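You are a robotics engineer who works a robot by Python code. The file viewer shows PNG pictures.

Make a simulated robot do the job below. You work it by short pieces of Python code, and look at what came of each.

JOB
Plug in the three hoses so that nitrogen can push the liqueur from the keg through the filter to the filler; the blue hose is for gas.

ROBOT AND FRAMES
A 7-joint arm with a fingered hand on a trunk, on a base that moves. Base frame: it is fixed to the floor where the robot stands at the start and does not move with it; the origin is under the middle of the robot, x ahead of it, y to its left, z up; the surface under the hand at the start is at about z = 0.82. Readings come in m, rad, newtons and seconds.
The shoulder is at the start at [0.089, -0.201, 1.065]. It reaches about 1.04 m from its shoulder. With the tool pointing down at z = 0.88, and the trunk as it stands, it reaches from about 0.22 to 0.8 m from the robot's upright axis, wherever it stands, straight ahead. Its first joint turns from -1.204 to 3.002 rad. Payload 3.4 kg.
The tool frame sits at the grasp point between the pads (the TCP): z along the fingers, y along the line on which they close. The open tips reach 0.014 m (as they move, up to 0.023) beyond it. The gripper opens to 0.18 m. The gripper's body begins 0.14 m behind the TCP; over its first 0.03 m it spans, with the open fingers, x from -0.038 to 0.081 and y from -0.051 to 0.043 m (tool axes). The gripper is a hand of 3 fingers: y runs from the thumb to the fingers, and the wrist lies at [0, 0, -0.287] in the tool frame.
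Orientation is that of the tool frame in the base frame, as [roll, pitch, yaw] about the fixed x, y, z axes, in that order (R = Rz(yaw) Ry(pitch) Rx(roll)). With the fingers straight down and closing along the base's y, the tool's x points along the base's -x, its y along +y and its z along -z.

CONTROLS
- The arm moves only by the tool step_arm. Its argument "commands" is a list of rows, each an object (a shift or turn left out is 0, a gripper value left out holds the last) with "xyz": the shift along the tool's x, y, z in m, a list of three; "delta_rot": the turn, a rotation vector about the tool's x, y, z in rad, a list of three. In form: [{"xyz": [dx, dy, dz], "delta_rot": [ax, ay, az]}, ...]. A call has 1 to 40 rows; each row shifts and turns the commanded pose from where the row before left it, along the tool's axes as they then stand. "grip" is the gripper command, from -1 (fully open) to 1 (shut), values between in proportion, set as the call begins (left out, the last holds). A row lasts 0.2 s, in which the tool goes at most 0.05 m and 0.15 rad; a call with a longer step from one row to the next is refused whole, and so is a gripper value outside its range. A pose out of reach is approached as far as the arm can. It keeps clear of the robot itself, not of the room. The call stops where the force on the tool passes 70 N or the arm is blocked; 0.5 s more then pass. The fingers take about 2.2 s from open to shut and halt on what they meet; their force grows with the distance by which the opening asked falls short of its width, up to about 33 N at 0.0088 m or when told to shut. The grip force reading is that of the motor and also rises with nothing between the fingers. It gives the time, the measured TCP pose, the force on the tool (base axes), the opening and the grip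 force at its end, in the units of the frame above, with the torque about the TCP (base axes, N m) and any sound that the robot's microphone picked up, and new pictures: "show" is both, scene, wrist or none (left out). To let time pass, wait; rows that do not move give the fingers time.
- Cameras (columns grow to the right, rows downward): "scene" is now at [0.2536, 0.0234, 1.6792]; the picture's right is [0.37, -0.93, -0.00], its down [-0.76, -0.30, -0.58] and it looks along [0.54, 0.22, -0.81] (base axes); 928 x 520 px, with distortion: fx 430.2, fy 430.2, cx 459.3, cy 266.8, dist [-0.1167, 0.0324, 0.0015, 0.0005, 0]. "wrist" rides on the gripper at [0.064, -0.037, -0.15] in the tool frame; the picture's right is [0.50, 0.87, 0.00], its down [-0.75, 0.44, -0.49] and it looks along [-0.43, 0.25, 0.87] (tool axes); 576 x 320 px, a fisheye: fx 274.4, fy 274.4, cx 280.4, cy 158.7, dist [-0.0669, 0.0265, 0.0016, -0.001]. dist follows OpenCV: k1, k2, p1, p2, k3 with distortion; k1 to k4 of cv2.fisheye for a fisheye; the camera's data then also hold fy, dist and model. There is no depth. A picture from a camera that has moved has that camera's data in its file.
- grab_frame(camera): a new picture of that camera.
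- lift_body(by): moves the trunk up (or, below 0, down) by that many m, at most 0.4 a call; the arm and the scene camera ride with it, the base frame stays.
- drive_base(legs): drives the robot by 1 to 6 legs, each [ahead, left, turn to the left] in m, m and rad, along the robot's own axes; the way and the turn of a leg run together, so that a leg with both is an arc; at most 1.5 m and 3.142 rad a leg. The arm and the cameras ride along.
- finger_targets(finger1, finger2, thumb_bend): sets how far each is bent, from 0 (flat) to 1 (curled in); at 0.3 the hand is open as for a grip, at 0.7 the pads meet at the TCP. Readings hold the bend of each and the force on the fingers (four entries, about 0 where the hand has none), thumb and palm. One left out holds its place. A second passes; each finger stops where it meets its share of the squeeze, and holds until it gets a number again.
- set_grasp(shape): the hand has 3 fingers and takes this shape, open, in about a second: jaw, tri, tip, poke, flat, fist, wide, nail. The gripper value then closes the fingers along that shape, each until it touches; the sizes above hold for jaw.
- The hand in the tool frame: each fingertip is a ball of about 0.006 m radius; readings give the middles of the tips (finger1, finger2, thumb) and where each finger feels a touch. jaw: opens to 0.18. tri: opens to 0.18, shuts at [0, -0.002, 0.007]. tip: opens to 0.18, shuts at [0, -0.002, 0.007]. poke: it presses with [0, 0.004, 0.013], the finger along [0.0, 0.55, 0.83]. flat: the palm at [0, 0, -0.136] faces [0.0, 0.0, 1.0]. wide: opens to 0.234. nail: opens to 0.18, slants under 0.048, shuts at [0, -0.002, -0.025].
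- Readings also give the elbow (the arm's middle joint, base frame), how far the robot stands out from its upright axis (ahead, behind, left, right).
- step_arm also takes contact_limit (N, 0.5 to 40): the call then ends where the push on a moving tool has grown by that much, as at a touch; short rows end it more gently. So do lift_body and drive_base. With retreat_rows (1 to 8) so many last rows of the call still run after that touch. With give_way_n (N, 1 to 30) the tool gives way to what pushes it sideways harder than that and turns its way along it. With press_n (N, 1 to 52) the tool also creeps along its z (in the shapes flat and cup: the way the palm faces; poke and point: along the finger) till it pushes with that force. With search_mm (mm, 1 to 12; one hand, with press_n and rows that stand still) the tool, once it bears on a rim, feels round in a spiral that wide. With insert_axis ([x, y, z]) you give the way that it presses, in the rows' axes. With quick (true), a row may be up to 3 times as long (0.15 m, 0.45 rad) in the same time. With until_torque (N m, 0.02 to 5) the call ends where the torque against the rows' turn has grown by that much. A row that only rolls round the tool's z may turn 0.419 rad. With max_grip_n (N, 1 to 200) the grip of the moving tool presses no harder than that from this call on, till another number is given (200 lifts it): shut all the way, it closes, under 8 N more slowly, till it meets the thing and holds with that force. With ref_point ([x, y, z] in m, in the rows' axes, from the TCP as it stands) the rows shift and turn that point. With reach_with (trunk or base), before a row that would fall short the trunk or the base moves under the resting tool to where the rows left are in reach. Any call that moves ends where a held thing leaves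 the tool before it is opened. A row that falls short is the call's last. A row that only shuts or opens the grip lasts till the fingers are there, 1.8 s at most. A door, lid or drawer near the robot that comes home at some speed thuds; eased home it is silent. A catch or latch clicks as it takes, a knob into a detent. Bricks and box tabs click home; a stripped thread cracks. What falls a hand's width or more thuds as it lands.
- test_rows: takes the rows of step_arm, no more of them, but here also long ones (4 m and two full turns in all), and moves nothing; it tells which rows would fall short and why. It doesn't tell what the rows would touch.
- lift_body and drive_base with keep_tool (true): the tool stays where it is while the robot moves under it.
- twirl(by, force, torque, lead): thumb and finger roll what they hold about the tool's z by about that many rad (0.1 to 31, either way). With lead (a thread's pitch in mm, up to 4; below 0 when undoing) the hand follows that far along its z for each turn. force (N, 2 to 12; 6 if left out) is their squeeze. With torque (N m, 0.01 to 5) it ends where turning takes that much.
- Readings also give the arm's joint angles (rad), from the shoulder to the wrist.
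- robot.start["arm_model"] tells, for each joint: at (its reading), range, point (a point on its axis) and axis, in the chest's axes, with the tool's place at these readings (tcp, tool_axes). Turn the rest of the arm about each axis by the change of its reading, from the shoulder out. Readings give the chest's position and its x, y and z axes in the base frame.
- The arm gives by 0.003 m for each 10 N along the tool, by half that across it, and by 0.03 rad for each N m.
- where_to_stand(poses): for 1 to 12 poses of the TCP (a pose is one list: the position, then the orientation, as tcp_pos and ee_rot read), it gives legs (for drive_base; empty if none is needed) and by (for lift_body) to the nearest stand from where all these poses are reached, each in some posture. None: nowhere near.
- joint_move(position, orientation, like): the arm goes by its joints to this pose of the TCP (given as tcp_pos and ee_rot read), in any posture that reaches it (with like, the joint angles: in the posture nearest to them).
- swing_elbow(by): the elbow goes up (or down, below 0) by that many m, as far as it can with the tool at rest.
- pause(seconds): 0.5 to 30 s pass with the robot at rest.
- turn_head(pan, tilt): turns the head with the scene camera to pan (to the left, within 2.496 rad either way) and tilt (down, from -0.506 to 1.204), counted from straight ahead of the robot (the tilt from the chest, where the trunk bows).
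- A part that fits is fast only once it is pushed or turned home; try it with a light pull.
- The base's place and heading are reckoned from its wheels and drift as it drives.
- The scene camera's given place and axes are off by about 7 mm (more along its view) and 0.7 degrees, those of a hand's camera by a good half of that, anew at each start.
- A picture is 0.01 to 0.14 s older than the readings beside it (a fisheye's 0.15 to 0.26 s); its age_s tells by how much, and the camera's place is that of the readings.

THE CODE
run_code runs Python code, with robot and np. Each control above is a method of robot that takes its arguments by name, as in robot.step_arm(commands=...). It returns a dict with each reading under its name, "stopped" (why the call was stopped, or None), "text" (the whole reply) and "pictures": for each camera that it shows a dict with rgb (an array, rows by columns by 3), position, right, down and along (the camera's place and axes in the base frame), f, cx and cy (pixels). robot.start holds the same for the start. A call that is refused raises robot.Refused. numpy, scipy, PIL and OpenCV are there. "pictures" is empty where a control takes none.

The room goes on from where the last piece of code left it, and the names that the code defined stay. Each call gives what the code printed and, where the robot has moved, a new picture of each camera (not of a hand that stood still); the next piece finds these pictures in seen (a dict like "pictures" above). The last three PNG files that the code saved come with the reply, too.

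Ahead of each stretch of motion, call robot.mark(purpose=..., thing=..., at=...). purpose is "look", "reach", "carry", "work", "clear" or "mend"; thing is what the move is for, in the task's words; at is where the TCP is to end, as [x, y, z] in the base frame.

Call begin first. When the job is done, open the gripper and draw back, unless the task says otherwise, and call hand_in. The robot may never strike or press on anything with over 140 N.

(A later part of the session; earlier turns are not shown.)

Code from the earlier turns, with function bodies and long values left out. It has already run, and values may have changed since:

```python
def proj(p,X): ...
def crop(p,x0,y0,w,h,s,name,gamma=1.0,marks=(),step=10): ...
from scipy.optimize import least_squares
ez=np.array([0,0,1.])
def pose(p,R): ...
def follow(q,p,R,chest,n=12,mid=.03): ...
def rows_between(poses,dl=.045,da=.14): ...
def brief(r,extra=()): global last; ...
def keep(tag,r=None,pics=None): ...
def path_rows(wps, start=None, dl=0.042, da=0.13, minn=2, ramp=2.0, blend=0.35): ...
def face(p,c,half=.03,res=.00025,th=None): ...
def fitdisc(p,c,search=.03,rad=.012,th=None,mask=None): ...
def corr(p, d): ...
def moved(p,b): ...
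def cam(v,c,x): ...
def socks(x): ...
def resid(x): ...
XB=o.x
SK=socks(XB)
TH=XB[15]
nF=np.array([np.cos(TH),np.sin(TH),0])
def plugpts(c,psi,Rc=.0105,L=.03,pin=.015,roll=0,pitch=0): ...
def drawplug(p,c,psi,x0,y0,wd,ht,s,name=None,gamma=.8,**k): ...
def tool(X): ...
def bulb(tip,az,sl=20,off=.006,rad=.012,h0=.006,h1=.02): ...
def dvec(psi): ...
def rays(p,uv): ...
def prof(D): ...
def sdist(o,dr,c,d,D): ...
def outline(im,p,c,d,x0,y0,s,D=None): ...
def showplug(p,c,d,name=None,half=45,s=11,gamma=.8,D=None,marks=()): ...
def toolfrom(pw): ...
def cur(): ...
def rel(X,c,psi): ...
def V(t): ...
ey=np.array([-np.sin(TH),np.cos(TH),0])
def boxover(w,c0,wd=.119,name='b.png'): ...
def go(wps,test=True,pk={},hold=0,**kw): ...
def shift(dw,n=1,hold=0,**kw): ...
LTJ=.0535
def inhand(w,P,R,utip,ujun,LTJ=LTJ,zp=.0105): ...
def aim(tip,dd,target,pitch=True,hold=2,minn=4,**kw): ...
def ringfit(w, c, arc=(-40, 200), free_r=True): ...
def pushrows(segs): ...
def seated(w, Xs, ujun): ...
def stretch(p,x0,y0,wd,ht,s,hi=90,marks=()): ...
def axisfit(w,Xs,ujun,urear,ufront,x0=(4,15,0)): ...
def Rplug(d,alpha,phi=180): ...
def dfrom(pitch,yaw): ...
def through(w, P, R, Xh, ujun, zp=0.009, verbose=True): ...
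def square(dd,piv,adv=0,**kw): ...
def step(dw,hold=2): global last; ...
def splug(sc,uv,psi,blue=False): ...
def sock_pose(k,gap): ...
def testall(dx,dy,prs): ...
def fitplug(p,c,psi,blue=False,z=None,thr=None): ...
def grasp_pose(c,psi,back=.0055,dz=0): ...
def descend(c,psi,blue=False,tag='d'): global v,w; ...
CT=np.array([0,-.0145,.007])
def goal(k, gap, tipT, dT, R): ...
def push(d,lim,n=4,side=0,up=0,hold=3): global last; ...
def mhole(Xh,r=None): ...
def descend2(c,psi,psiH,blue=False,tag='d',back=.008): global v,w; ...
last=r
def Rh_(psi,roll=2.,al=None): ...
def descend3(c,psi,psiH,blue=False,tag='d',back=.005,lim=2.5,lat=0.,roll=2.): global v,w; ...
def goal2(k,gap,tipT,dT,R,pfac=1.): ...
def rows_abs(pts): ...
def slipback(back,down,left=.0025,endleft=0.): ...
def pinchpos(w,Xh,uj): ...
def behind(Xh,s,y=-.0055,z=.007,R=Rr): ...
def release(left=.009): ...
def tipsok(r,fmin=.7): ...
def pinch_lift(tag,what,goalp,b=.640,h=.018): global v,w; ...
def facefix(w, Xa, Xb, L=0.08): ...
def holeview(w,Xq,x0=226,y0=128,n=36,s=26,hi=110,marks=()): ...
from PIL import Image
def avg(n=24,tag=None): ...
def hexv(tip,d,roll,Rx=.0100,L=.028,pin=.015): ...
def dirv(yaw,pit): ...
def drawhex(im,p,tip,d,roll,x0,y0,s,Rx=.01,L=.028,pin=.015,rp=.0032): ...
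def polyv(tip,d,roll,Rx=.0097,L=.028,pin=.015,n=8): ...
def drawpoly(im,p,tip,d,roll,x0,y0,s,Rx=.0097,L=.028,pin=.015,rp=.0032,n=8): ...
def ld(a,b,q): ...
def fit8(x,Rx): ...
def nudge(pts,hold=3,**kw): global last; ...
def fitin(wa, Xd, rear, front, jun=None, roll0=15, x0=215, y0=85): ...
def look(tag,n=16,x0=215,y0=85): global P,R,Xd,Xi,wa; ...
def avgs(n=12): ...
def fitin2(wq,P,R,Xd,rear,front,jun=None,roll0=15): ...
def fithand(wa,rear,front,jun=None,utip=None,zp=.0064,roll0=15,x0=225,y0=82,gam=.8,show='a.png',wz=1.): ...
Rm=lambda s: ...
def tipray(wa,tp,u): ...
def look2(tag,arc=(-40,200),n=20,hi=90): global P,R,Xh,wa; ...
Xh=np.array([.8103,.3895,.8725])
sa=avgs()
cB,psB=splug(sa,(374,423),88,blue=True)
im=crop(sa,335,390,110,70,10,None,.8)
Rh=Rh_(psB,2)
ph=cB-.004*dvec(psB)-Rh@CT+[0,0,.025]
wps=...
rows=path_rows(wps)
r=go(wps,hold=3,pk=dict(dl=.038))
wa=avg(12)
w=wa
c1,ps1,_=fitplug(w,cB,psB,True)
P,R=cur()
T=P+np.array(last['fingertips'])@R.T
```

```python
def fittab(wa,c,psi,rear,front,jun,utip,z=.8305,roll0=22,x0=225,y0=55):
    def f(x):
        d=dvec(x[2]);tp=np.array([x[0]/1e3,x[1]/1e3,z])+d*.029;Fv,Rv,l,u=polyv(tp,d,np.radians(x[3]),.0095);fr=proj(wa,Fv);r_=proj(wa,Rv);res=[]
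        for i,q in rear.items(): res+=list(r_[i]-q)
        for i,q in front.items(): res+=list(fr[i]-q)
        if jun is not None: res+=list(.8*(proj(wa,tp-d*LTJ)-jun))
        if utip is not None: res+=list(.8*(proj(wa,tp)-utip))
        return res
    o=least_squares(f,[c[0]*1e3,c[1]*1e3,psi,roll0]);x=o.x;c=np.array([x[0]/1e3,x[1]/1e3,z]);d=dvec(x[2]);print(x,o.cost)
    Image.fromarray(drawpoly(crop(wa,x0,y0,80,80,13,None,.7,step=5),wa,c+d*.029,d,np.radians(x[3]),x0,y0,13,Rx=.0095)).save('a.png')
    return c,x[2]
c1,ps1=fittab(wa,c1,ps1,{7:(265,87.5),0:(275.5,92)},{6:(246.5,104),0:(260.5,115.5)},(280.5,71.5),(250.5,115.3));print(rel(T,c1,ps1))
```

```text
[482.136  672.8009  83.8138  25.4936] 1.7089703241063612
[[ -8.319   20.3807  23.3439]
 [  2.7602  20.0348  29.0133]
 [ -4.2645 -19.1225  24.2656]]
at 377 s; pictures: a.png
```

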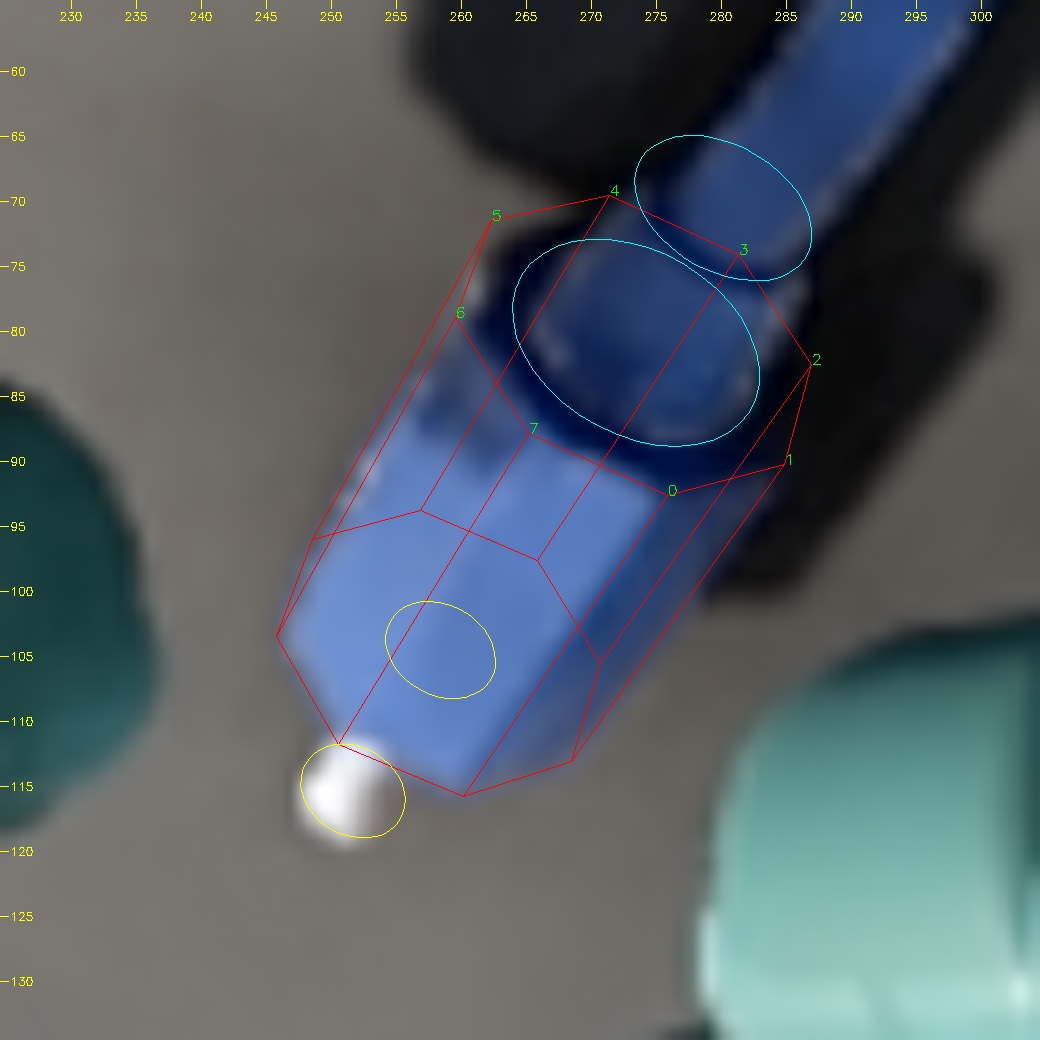

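```python
c2,ps2,rr=descend3(c1,ps1,ps1,True,'bLd',back=.0035,lim=2.2,lat=0.)
wa=avg(12);Image.fromarray(crop(wa,222,85,80,80,13,None,.7,step=5)).save('b.png')
```

```text
{'stopped': "stopped in row 8: the force on the tool changed by as much as was asked; the commanded pose now lies on the row's line, as far along as the tool got", 't': 379.7, 'tcp_pos': [0.4667, 0.667, 0.8366], 'ee_rot': [3.099, 0.565, -1.707], 'force': [0.3, -0.2, 2.0], 'torque': [-0.01, -0.05, -0.01], 'finger_gap': 0.0235, 'gripper_force': 1.3, 'bend': [0.7, 0.7, 0.58], 'finger forces': [2.2, 0.0, 0.0, 0.0, 0.5, 0.1], 'fingertips': [[0.005, 0.0033, 0.0067], [-0.006, 0.0034, 0.007], [-0.0001, -0.0344, 0.008]], 'joint angles': [1.333, 0.25, -1.065, 2.059, -1.894, 1.536, 1.731]}
  + touch [[0.0045, 0.0002, 0.0127], None, [0.0046, -0.037, 0.0149]]
  + joints allow a turn about the tool's z of [1.571, -4.712]
  + stopped in row 8 the force on the tool changed by as much as was asked; the commanded pose now lies on the row's line, as far along as the tool got
rows 8 err mm [-0.4583 -0.1727  7.6612] deg [ 0.3997  0.0169 -0.3245]
{'stopped': None, 't': 380.2, 'tcp_pos': [0.4667, 0.6671, 0.8366], 'ee_rot': [3.099, 0.565, -1.707], 'force': [1.1, 0.4, 2.0], 'torque': [0.02, -0.01, -0.01], 'finger_gap': 0.0252, 'gripper_force': 1.1, 'bend': [0.7, 0.7, 0.56], 'finger forces': [2.4, 0.0, 0.0, 0.0, 0.0, 0.0], 'fingertips': [[0.0069, 0.004, 0.0075], [-0.006, 0.0034, 0.007], [0.0004, -0.0363, 0.0069]], 'joint angles': [1.333, 0.25, -1.065, 2.059, -1.894, 1.536, 1.731]}
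  + mean force [0.85, 0.44, 2.61]
  + touch [[0.0069, 0.0005, 0.0149], None, None]
nail z 0.8198772646442467
[0.4821 0.6783 0.8301] 83.13887181458001
[[-12.8639  18.6181  -4.3642]
 [ -2.2118  17.8316   2.9114]
 [ -7.3494 -21.7587  -1.9128]]
at 380 s; pictures: scene, wrist, a.png, b.png
```

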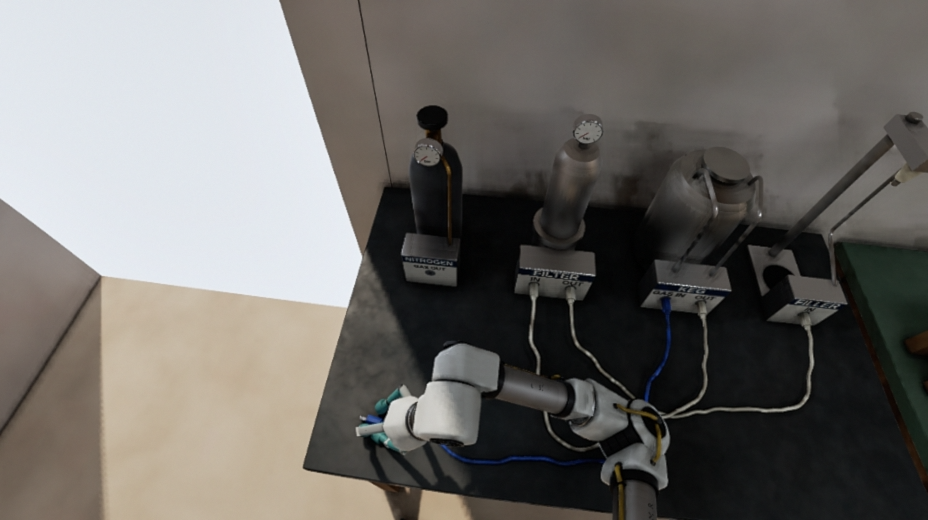

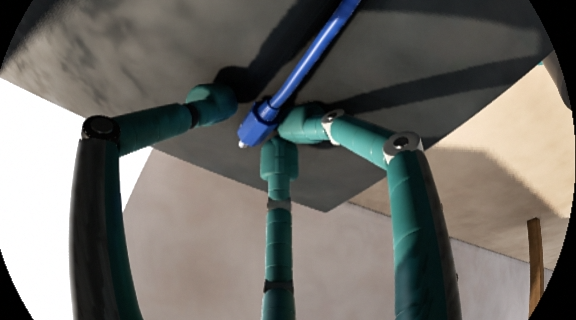

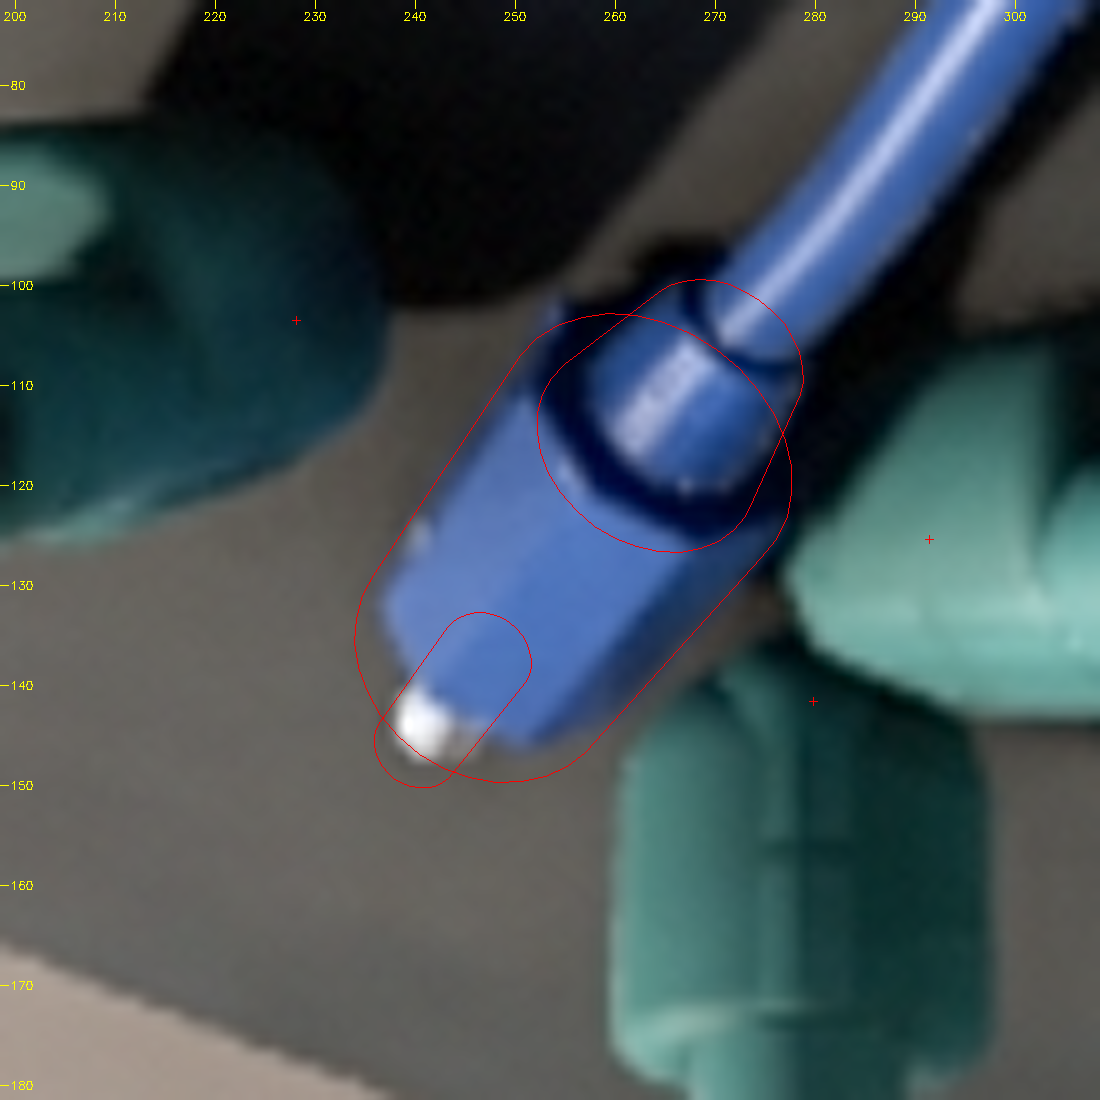

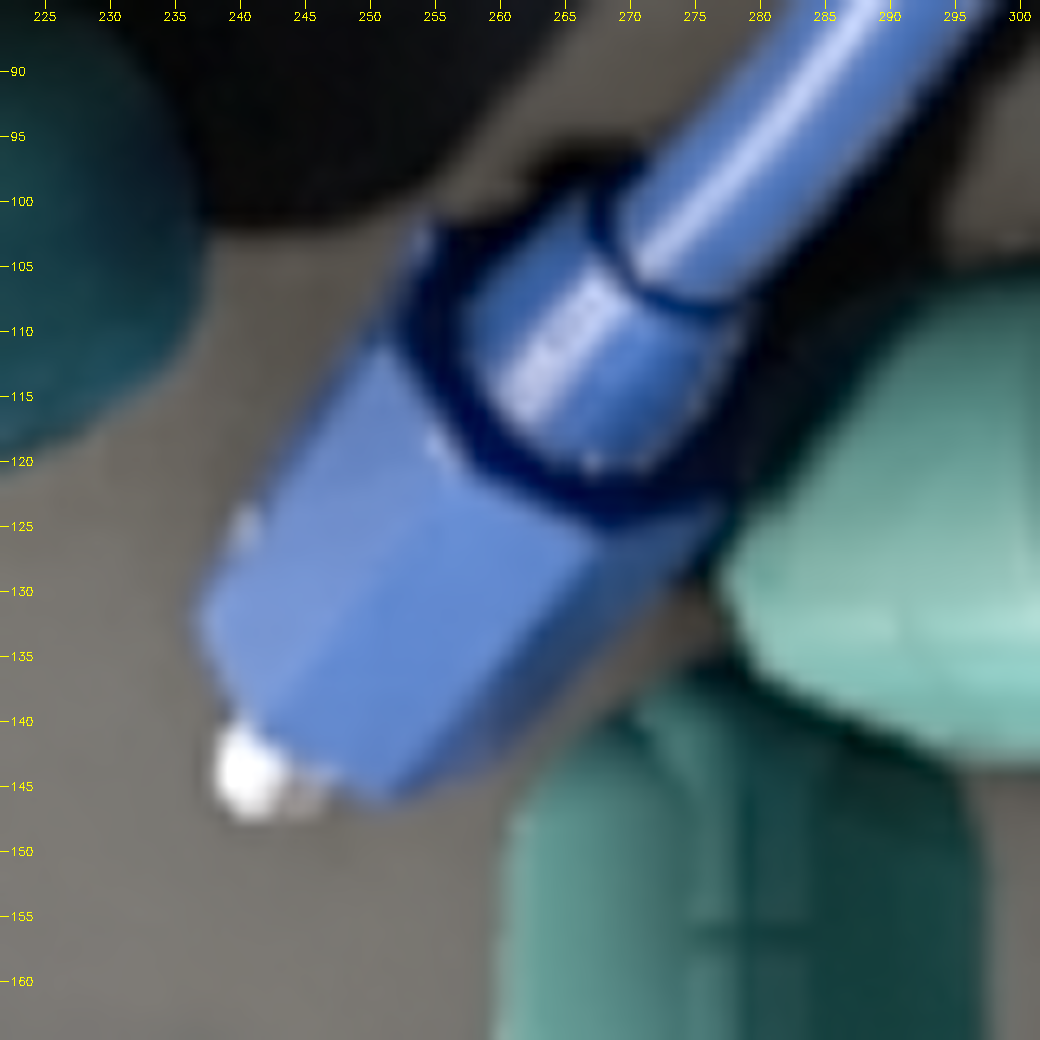

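```python
r=robot.finger_targets(thumb_bend=.640);brief(r)
ff=r['finger forces'];t=np.array(r['fingertips'])
if min(ff[0],ff[1],ff[4])>.5 and t[0,0]>.002 and t[1,0]<-.001 and t[2,1]<-.016:
    P,R=cur()
    robot.mark(purpose="carry",thing="free end of the blue gas hose",at=[float(x) for x in SK['N2']-nF*.05])
    r=go([(P+[0,0,.02],R)],pk=dict(dl=.007,ramp=1.5),hold=3);print(tipsok(r))
keep('bLl');wa=avg(16);Image.fromarray(crop(wa,222,85,80,80,13,None,.7,step=5)).save('a.png')
```

```text
{'stopped': None, 't': 381.5, 'tcp_pos': [0.467, 0.6664, 0.8358], 'ee_rot': [3.099, 0.565, -1.707], 'force': [0.3, -0.1, 4.5], 'torque': [0.01, -0.03, 0.04], 'finger_gap': 0.0109, 'gripper_force': 11.7, 'bend': [0.7, 0.69, 0.64], 'finger forces': [7.1, 5.8, 0.0, 0.0, 9.4, 0.1], 'fingertips': [[0.0065, 0.0048, 0.0076], [-0.0059, 0.0045, 0.0082], [0.0001, -0.0204, 0.0078]], 'joint angles': [1.333, 0.25, -1.063, 2.058, -1.894, 1.536, 1.73]}
  + mean force [0.78, -0.53, 3.37]
  + touch [[0.0056, 0.0011, 0.0101], [-0.0054, 0.0008, 0.0089], [0.0, -0.0167, 0.0074]]
{'stopped': None, 't': 384.4, 'tcp_pos': [0.4661, 0.667, 0.8553], 'ee_rot': [3.099, 0.563, -1.707], 'force': [-0.3, -0.3, -0.6], 'torque': [-0.02, 0.02, 0.0], 'finger_gap': 0.0122, 'gripper_force': 2.9, 'bend': [0.69, 0.7, 0.64], 'finger forces': [1.9, 1.3, 0.0, 0.0, 2.5, 0.0], 'fingertips': [[0.0065, 0.0048, 0.0076], [-0.0062, 0.0041, 0.0077], [0.0004, -0.0214, 0.0082]], 'joint angles': [1.365, 0.232, -1.042, 2.053, -1.862, 1.56, 1.749]}
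  + mean force [-0.04, 0.25, -0.38]
  + touch [[0.0063, 0.0004, 0.0072], [-0.0042, 0.0007, 0.0107], [-0.0003, -0.018, 0.0079]]
  + joints allow a turn about the tool's z of [1.396, -4.712]
rows 5 err mm [-1.3422 -1.8425 -0.7471] deg [-0.0397 -0.0644 -0.1816]
True
at 386 s; pictures: scene, wrist, a.png
```

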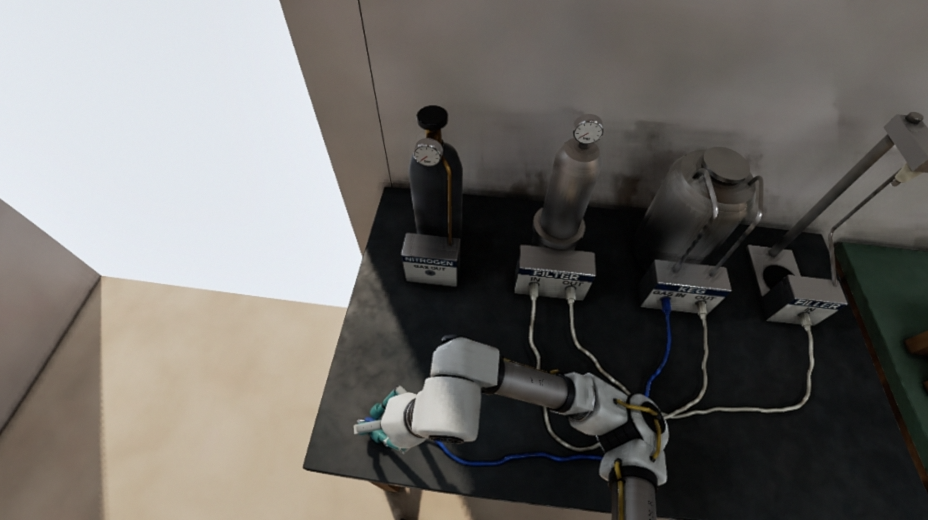

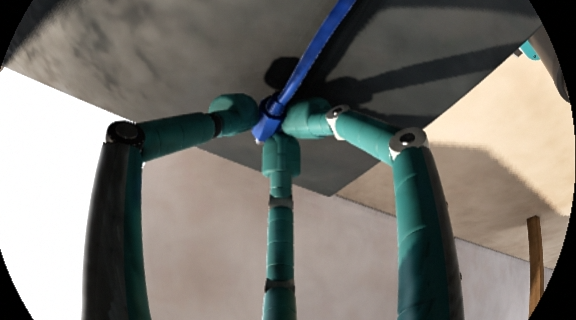

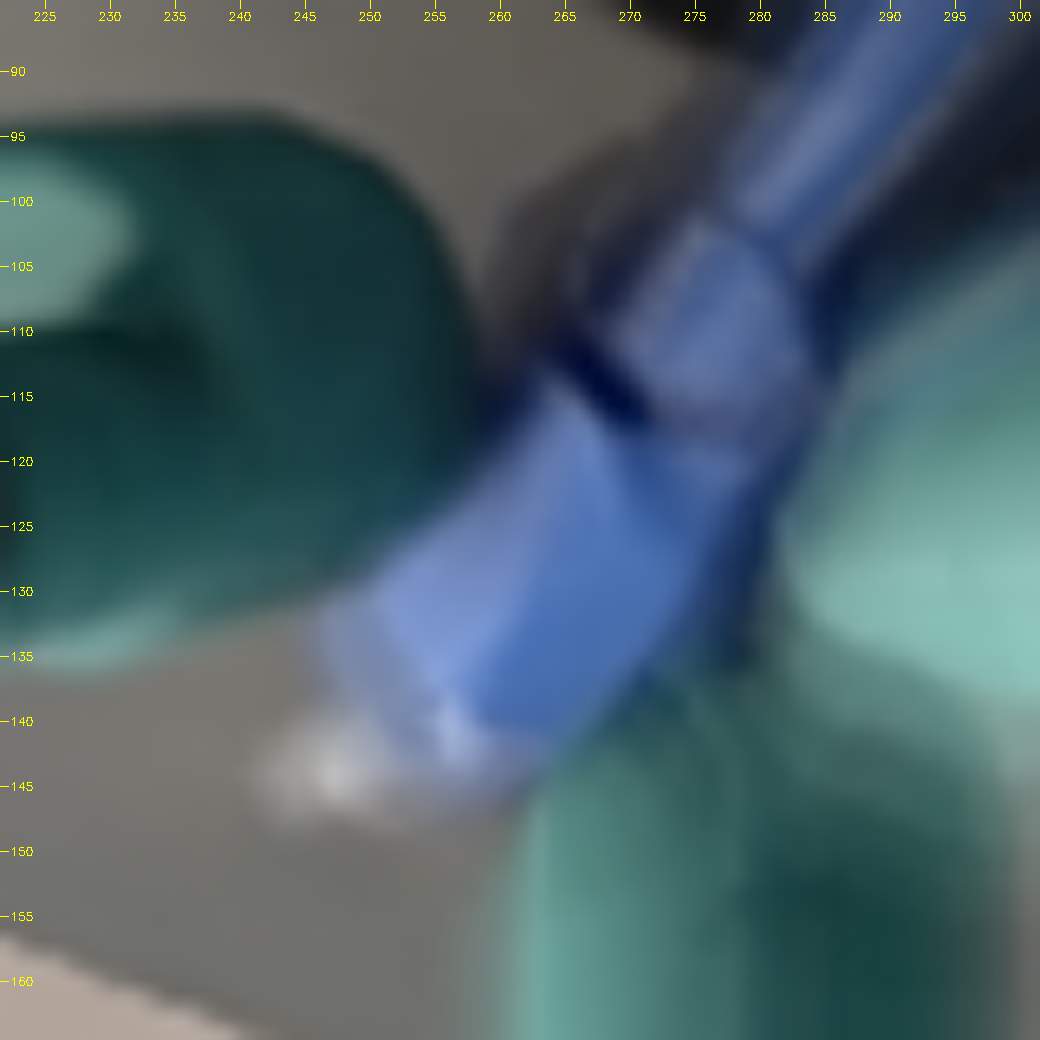

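```python
wa=avg(1);Image.fromarray(crop(wa,222,85,80,80,13,None,.7,step=5)).save('a.png')
Image.fromarray(crop(cam(V('bLl'),'wrist',XB),222,85,80,80,13,None,.7,step=5)).save('b.png')
```

```text
at 386 s; pictures: a.png, b.png
```

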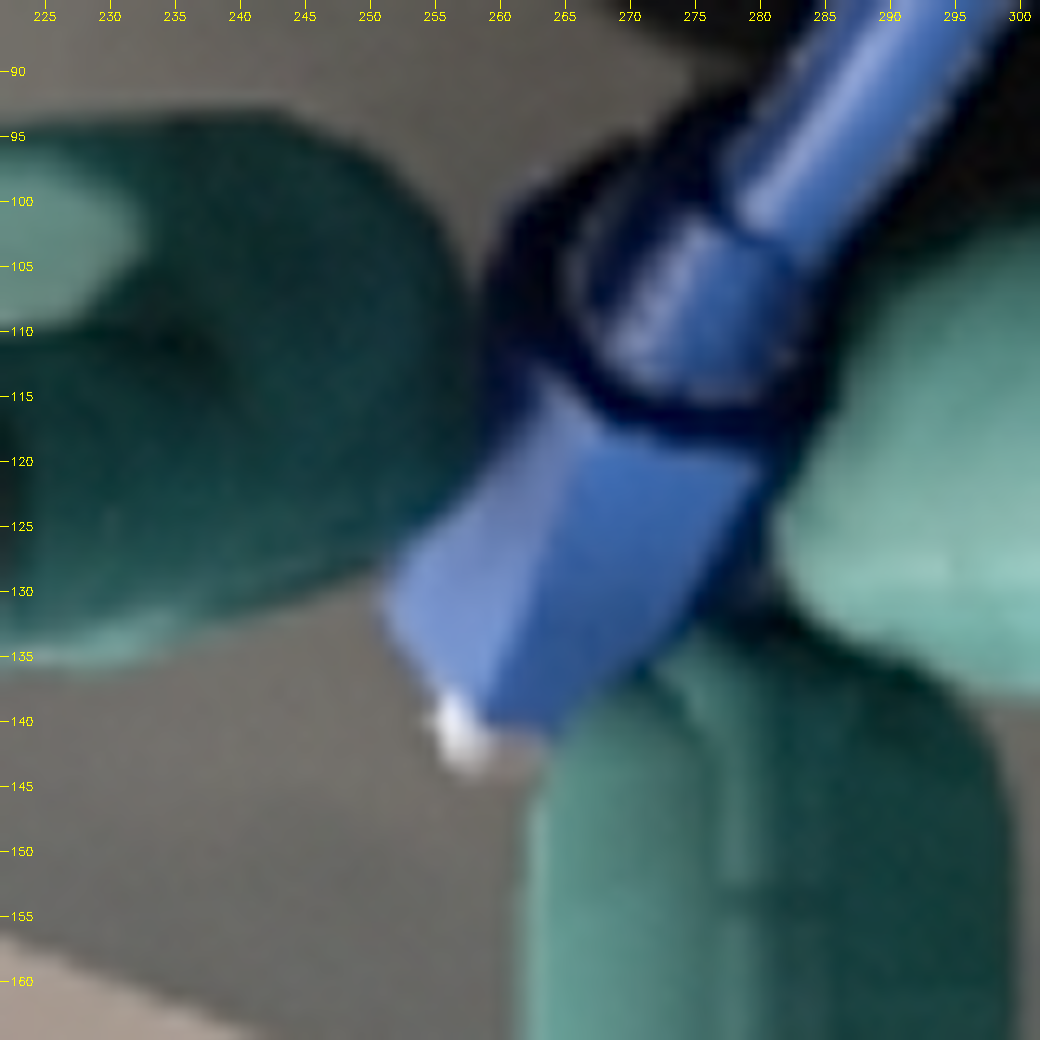

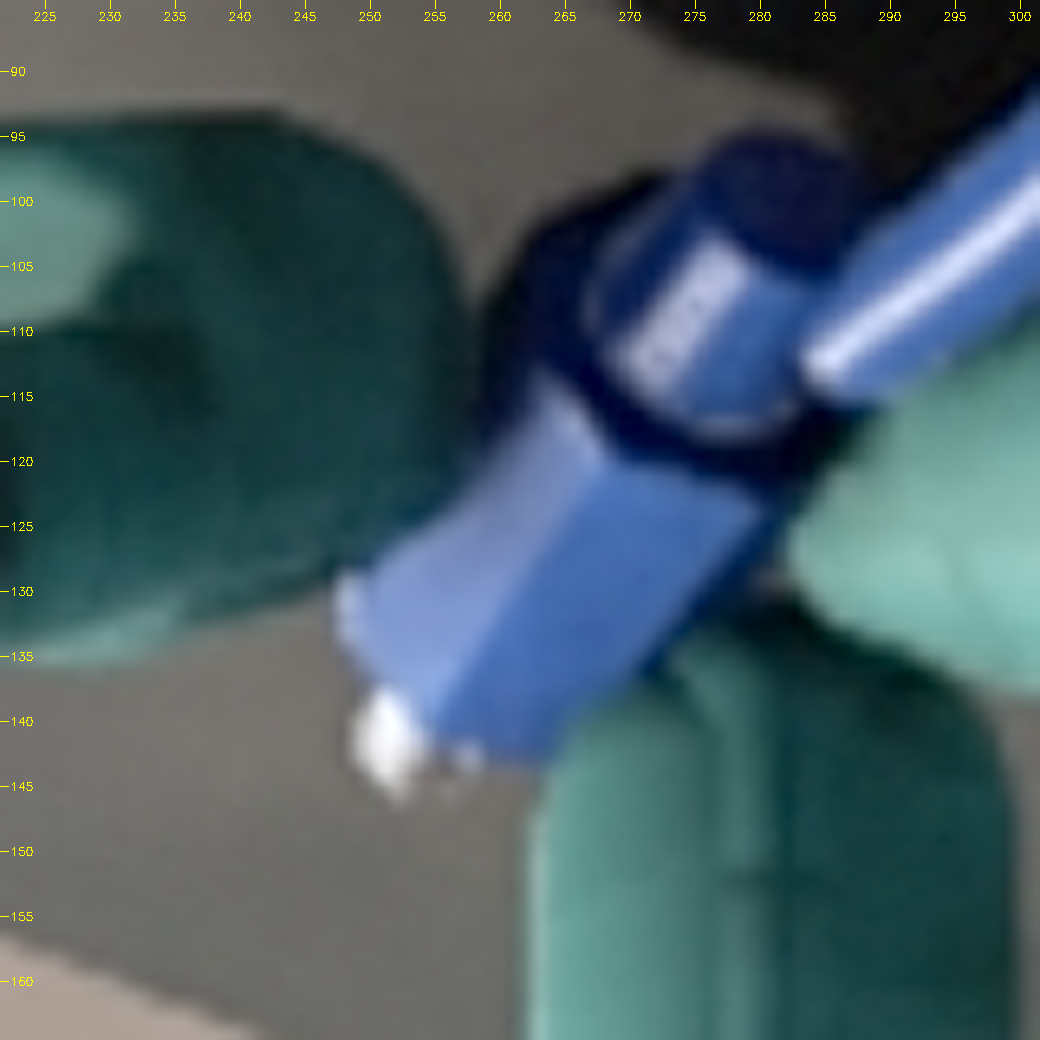

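```python
r=robot.finger_targets(thumb_bend=.646);brief(r)
wa=avg(1);Image.fromarray(crop(wa,222,80,80,80,13,None,.7,step=5)).save('a.png')
```

```text
{'stopped': None, 't': 386.7, 'tcp_pos': [0.4661, 0.667, 0.8554], 'ee_rot': [3.099, 0.563, -1.707], 'force': [0.7, -0.1, -0.7], 'torque': [0.02, -0.03, 0.02], 'finger_gap': 0.0091, 'gripper_force': 0.1, 'bend': [0.7, 0.7, 0.64], 'finger forces': [0.1, 0.1, 0.1, 0.0, 0.0, 0.0], 'fingertips': [[0.0055, 0.0032, 0.0073], [-0.006, 0.0032, 0.0083], [0.0001, -0.019, 0.0073]], 'joint angles': [1.365, 0.232, -1.042, 2.053, -1.862, 1.56, 1.747]}
  + mean force [-0.13, 0.02, 0.18]
at 387 s; pictures: scene, wrist, a.png
```

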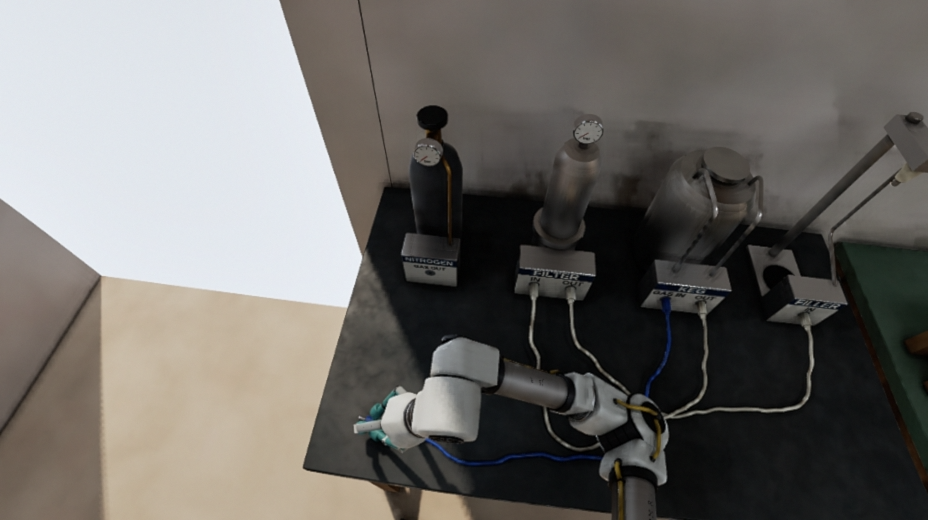

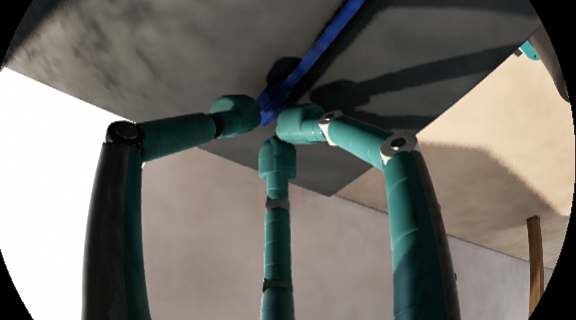

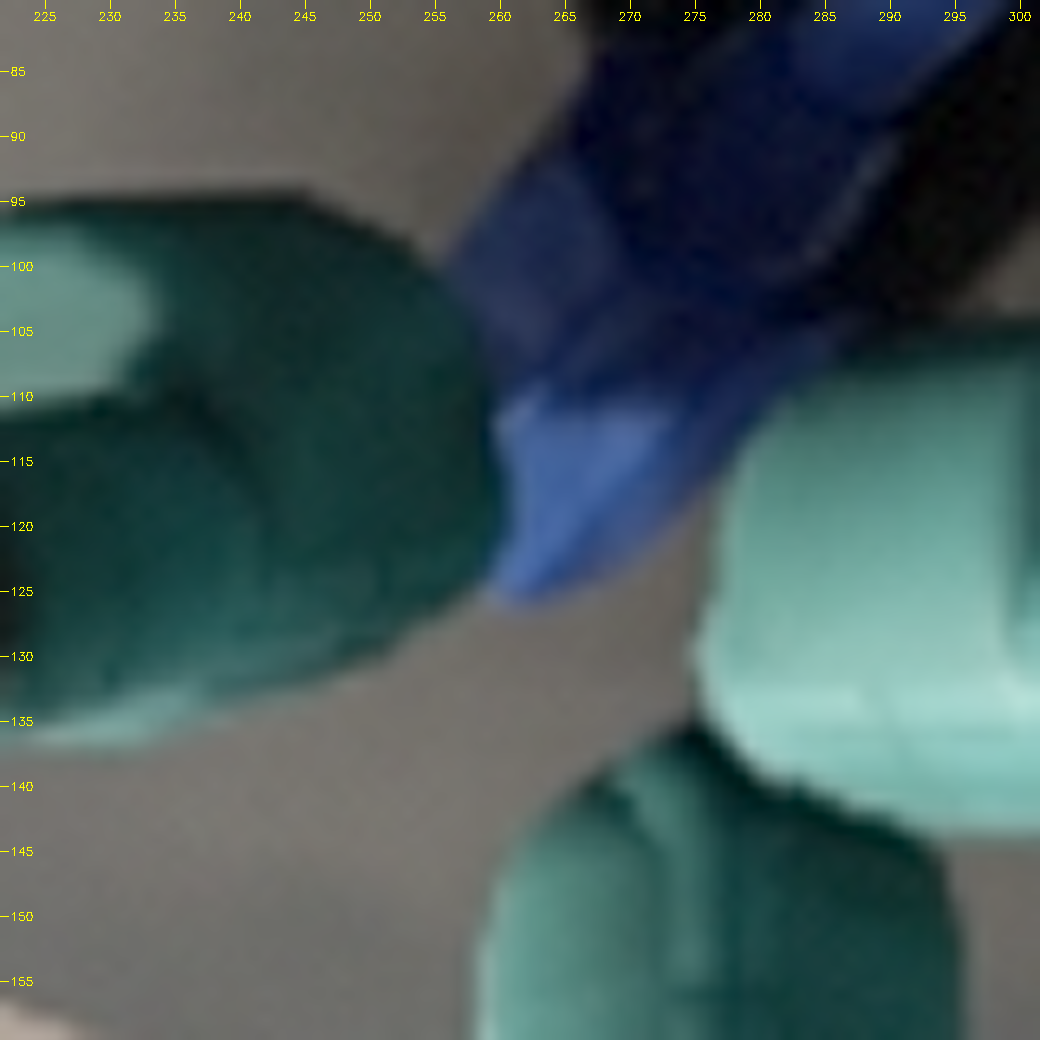

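```python
robot.mark(purpose="mend",thing="free end of the blue gas hose",at=[float(x) for x in np.array(last['tcp_pos'])-[0,0,.02]])
r=robot.finger_targets(finger1=.7,finger2=.7,thumb_bend=.572);brief(r)
keep('bLh2');wa=avg(12);Image.fromarray(crop(wa,230,65,80,80,13,None,.55,step=5)).save('a.png')
```

```text
{'stopped': None, 't': 387.6, 'tcp_pos': [0.4661, 0.667, 0.8554], 'ee_rot': [3.099, 0.563, -1.707], 'force': [-0.6, -0.5, -0.4], 'torque': [-0.03, -0.04, -0.02], 'finger_gap': 0.0241, 'gripper_force': 0.1, 'bend': [0.7, 0.7, 0.57], 'finger forces': [0.0, 0.0, 0.0, 0.0, 0.0, 0.0], 'fingertips': [[0.006, 0.0025, 0.0069], [-0.006, 0.0029, 0.0066], [-0.0002, -0.0356, 0.0083]], 'joint angles': [1.365, 0.232, -1.042, 2.053, -1.862, 1.56, 1.747]}
  + mean force [0.09, -0.15, 0.31]
at 388 s; pictures: scene, wrist, a.png
```

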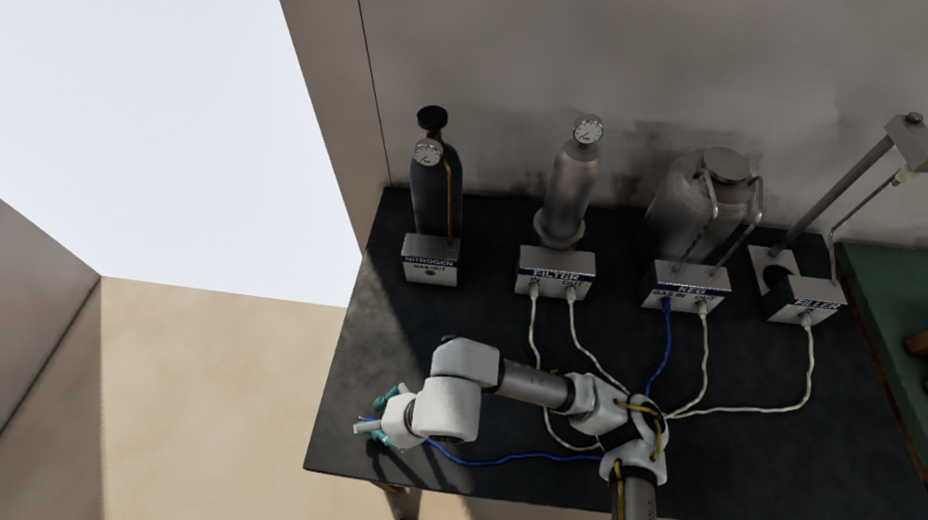

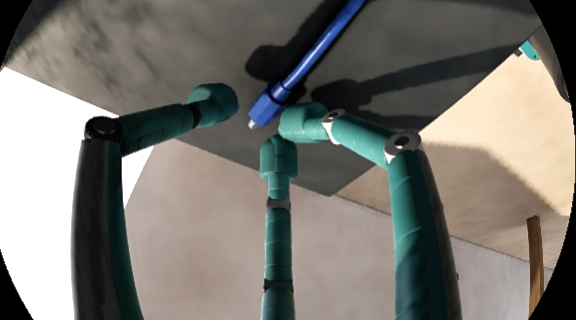

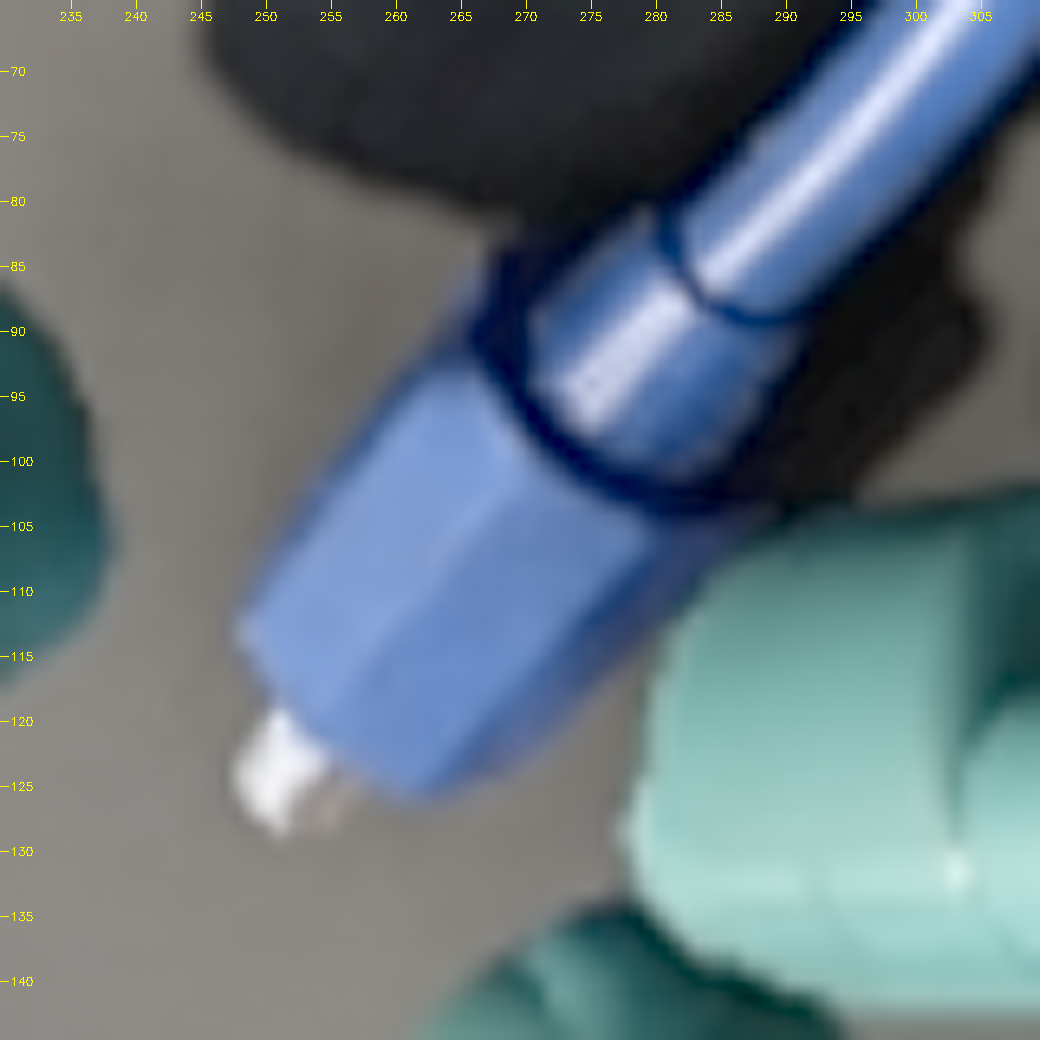

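```python
c1,ps1=fittab(wa,c1,ps1,{6:(265.5,92),7:(270.5,101),0:(280,106)},{6:(247.5,113),7:(252.5,121.3),0:(261.5,126)},(286.5,83.5),(251.5,124.8),x0=230,y0=65)
P,R=cur();T=P+np.array(last['fingertips'])@R.T;print(rel(T,c1,ps1))
AL=23
Rh=Rh_(ps1,2);pg=c1-.0035*dvec(ps1)-Rh@CT
Rn=Rh_(np.degrees(TH),2,20);pn=SK['N2']-nF*.028-Rn@np.array([0,-.01,.006])
Rn2=Rh_(np.degrees(TH)+3,2,32);pn2=SK['N2']-nF*.02-Rn2@np.array([0,-.01,.006])
rows=path_rows([(pg,Rh),(pg+[0,0,.03],Rh),(np.array([.62,.66,.875]),Rh_(40,2)),(pn-nF*.04,Rn),(pn,Rn),(pn2,Rn2)],dl=.05,da=.15);print(len(rows),robot.test_rows(commands=rows)['text'])
```

```text
[479.1033 672.6935  80.8308  25.0681] 2.815786506698566
[[ -8.207   14.3429  14.5594]
 [  1.774   14.9662  21.2108]
 [ -0.4156 -23.4835  15.2437]]
16 every row is in reach
fingertips at the last pose, as now bent (base frame): [[0.779, 0.632, 0.87], [0.789, 0.632, 0.877], [0.787, 0.593, 0.872]]
at 388 s; pictures: scene, wrist, a.png
```

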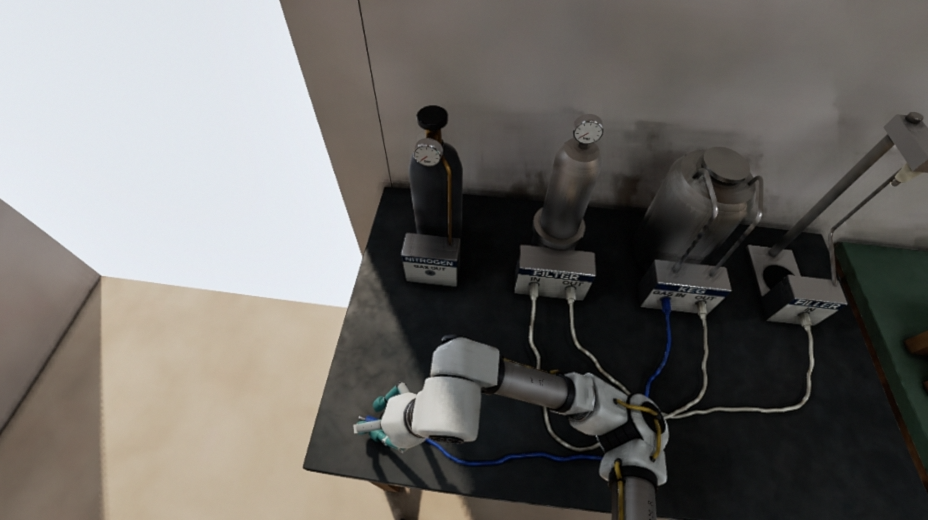

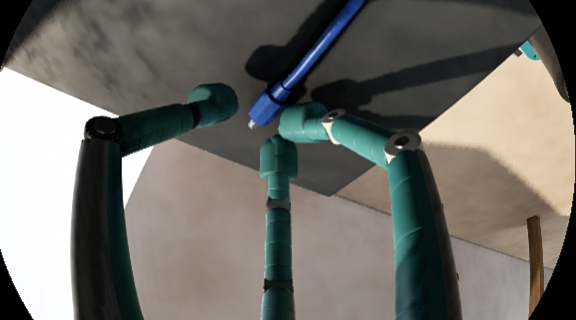

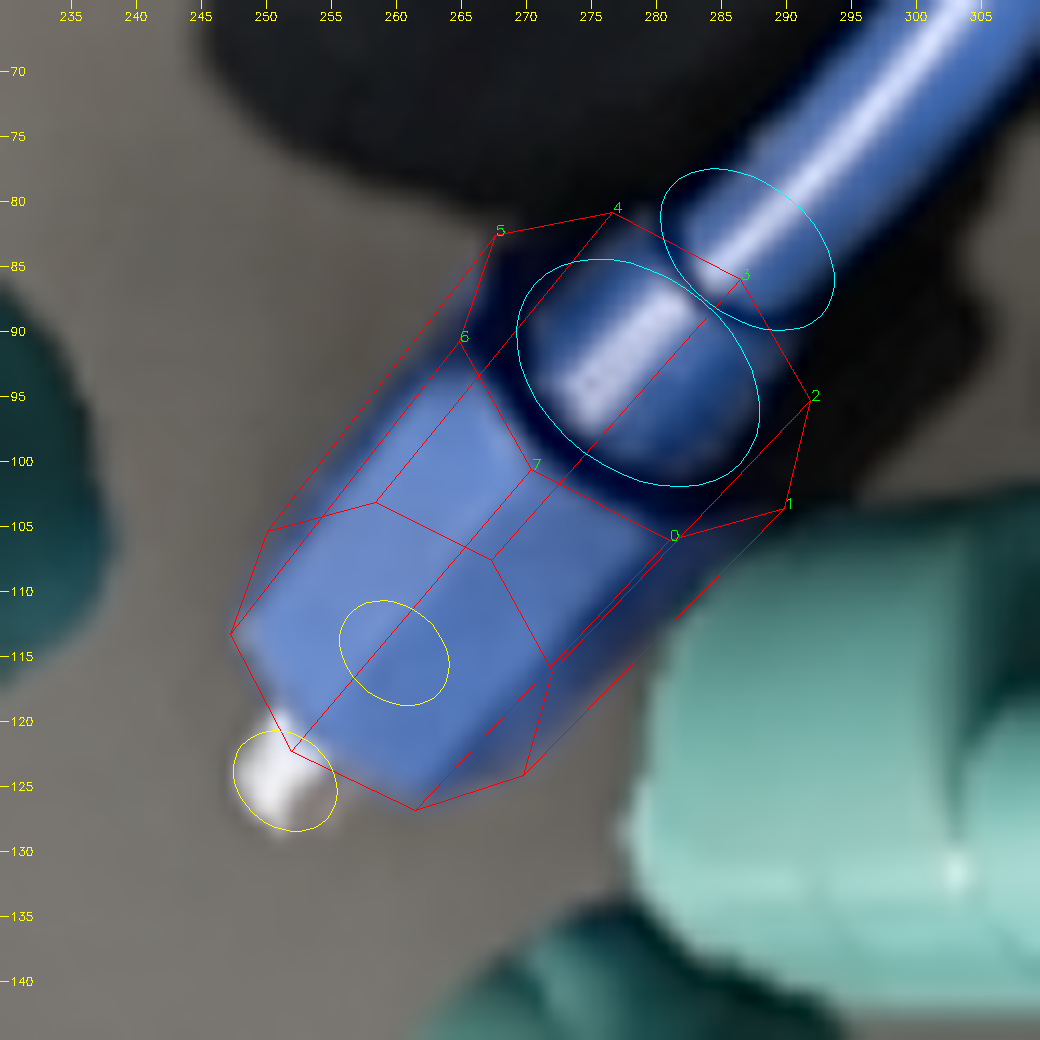

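```python
c2,ps2,rr=descend3(c1,ps1,ps1,True,'bLd2',back=.0035,lim=2.2,lat=0.)
wa=avg(12);Image.fromarray(crop(wa,218,80,80,80,13,None,.6,step=5)).save('b.png')
```

```text
{'stopped': "stopped in row 8: the force on the tool changed by as much as was asked; the commanded pose now lies on the row's line, as far along as the tool got", 't': 389.8, 'tcp_pos': [0.4647, 0.6664, 0.8364], 'ee_rot': [3.104, 0.402, -1.742], 'force': [0.4, 0.8, 0.9], 'torque': [0.0, -0.01, -0.02], 'finger_gap': 0.0242, 'gripper_force': 0.6, 'bend': [0.7, 0.7, 0.57], 'finger forces': [1.3, 0.1, 0.0, 0.0, 0.1, 0.1], 'fingertips': [[0.0041, 0.0026, 0.0072], [-0.006, 0.0029, 0.0066], [-0.0003, -0.0361, 0.0071]], 'joint angles': [1.431, 0.145, -1.115, 1.97, -1.862, 1.672, 1.829]}
  + touch [[0.0057, 0.0015, 0.0128], None, None]
  + joints allow a turn about the tool's z of [1.222, -4.887]
  + stopped in row 8 the force on the tool changed by as much as was asked; the commanded pose now lies on the row's line, as far along as the tool got
rows 8 err mm [ 0.6742 -2.4113  6.9543] deg [ 0.044  -0.0251  0.2013]
{'stopped': None, 't': 390.3, 'tcp_pos': [0.4647, 0.6665, 0.8365], 'ee_rot': [3.104, 0.402, -1.742], 'force': [0.6, 1.5, 1.0], 'torque': [0.0, 0.0, 0.0], 'finger_gap': 0.0247, 'gripper_force': 0.5, 'bend': [0.7, 0.7, 0.57], 'finger forces': [0.8, 0.0, 0.1, 0.1, 0.0, 0.1], 'fingertips': [[0.0055, 0.0035, 0.0067], [-0.006, 0.0029, 0.0066], [-0.0003, -0.0361, 0.0071]], 'joint angles': [1.431, 0.145, -1.115, 1.969, -1.862, 1.67, 1.829]}
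  + mean force [0.2, 0.2, 0.67]
  + touch [[0.006, 0.0007, 0.0127], None, None]
nail z 0.8199006124247334
[0.4785 0.6768 0.8301] 80.71223116431854
[[-12.8907  16.8966  -2.5287]
 [ -2.34    16.2033   2.0346]
 [ -7.1402 -22.7095  -2.0266]]
at 390 s; pictures: scene, wrist, a.png, b.png
```

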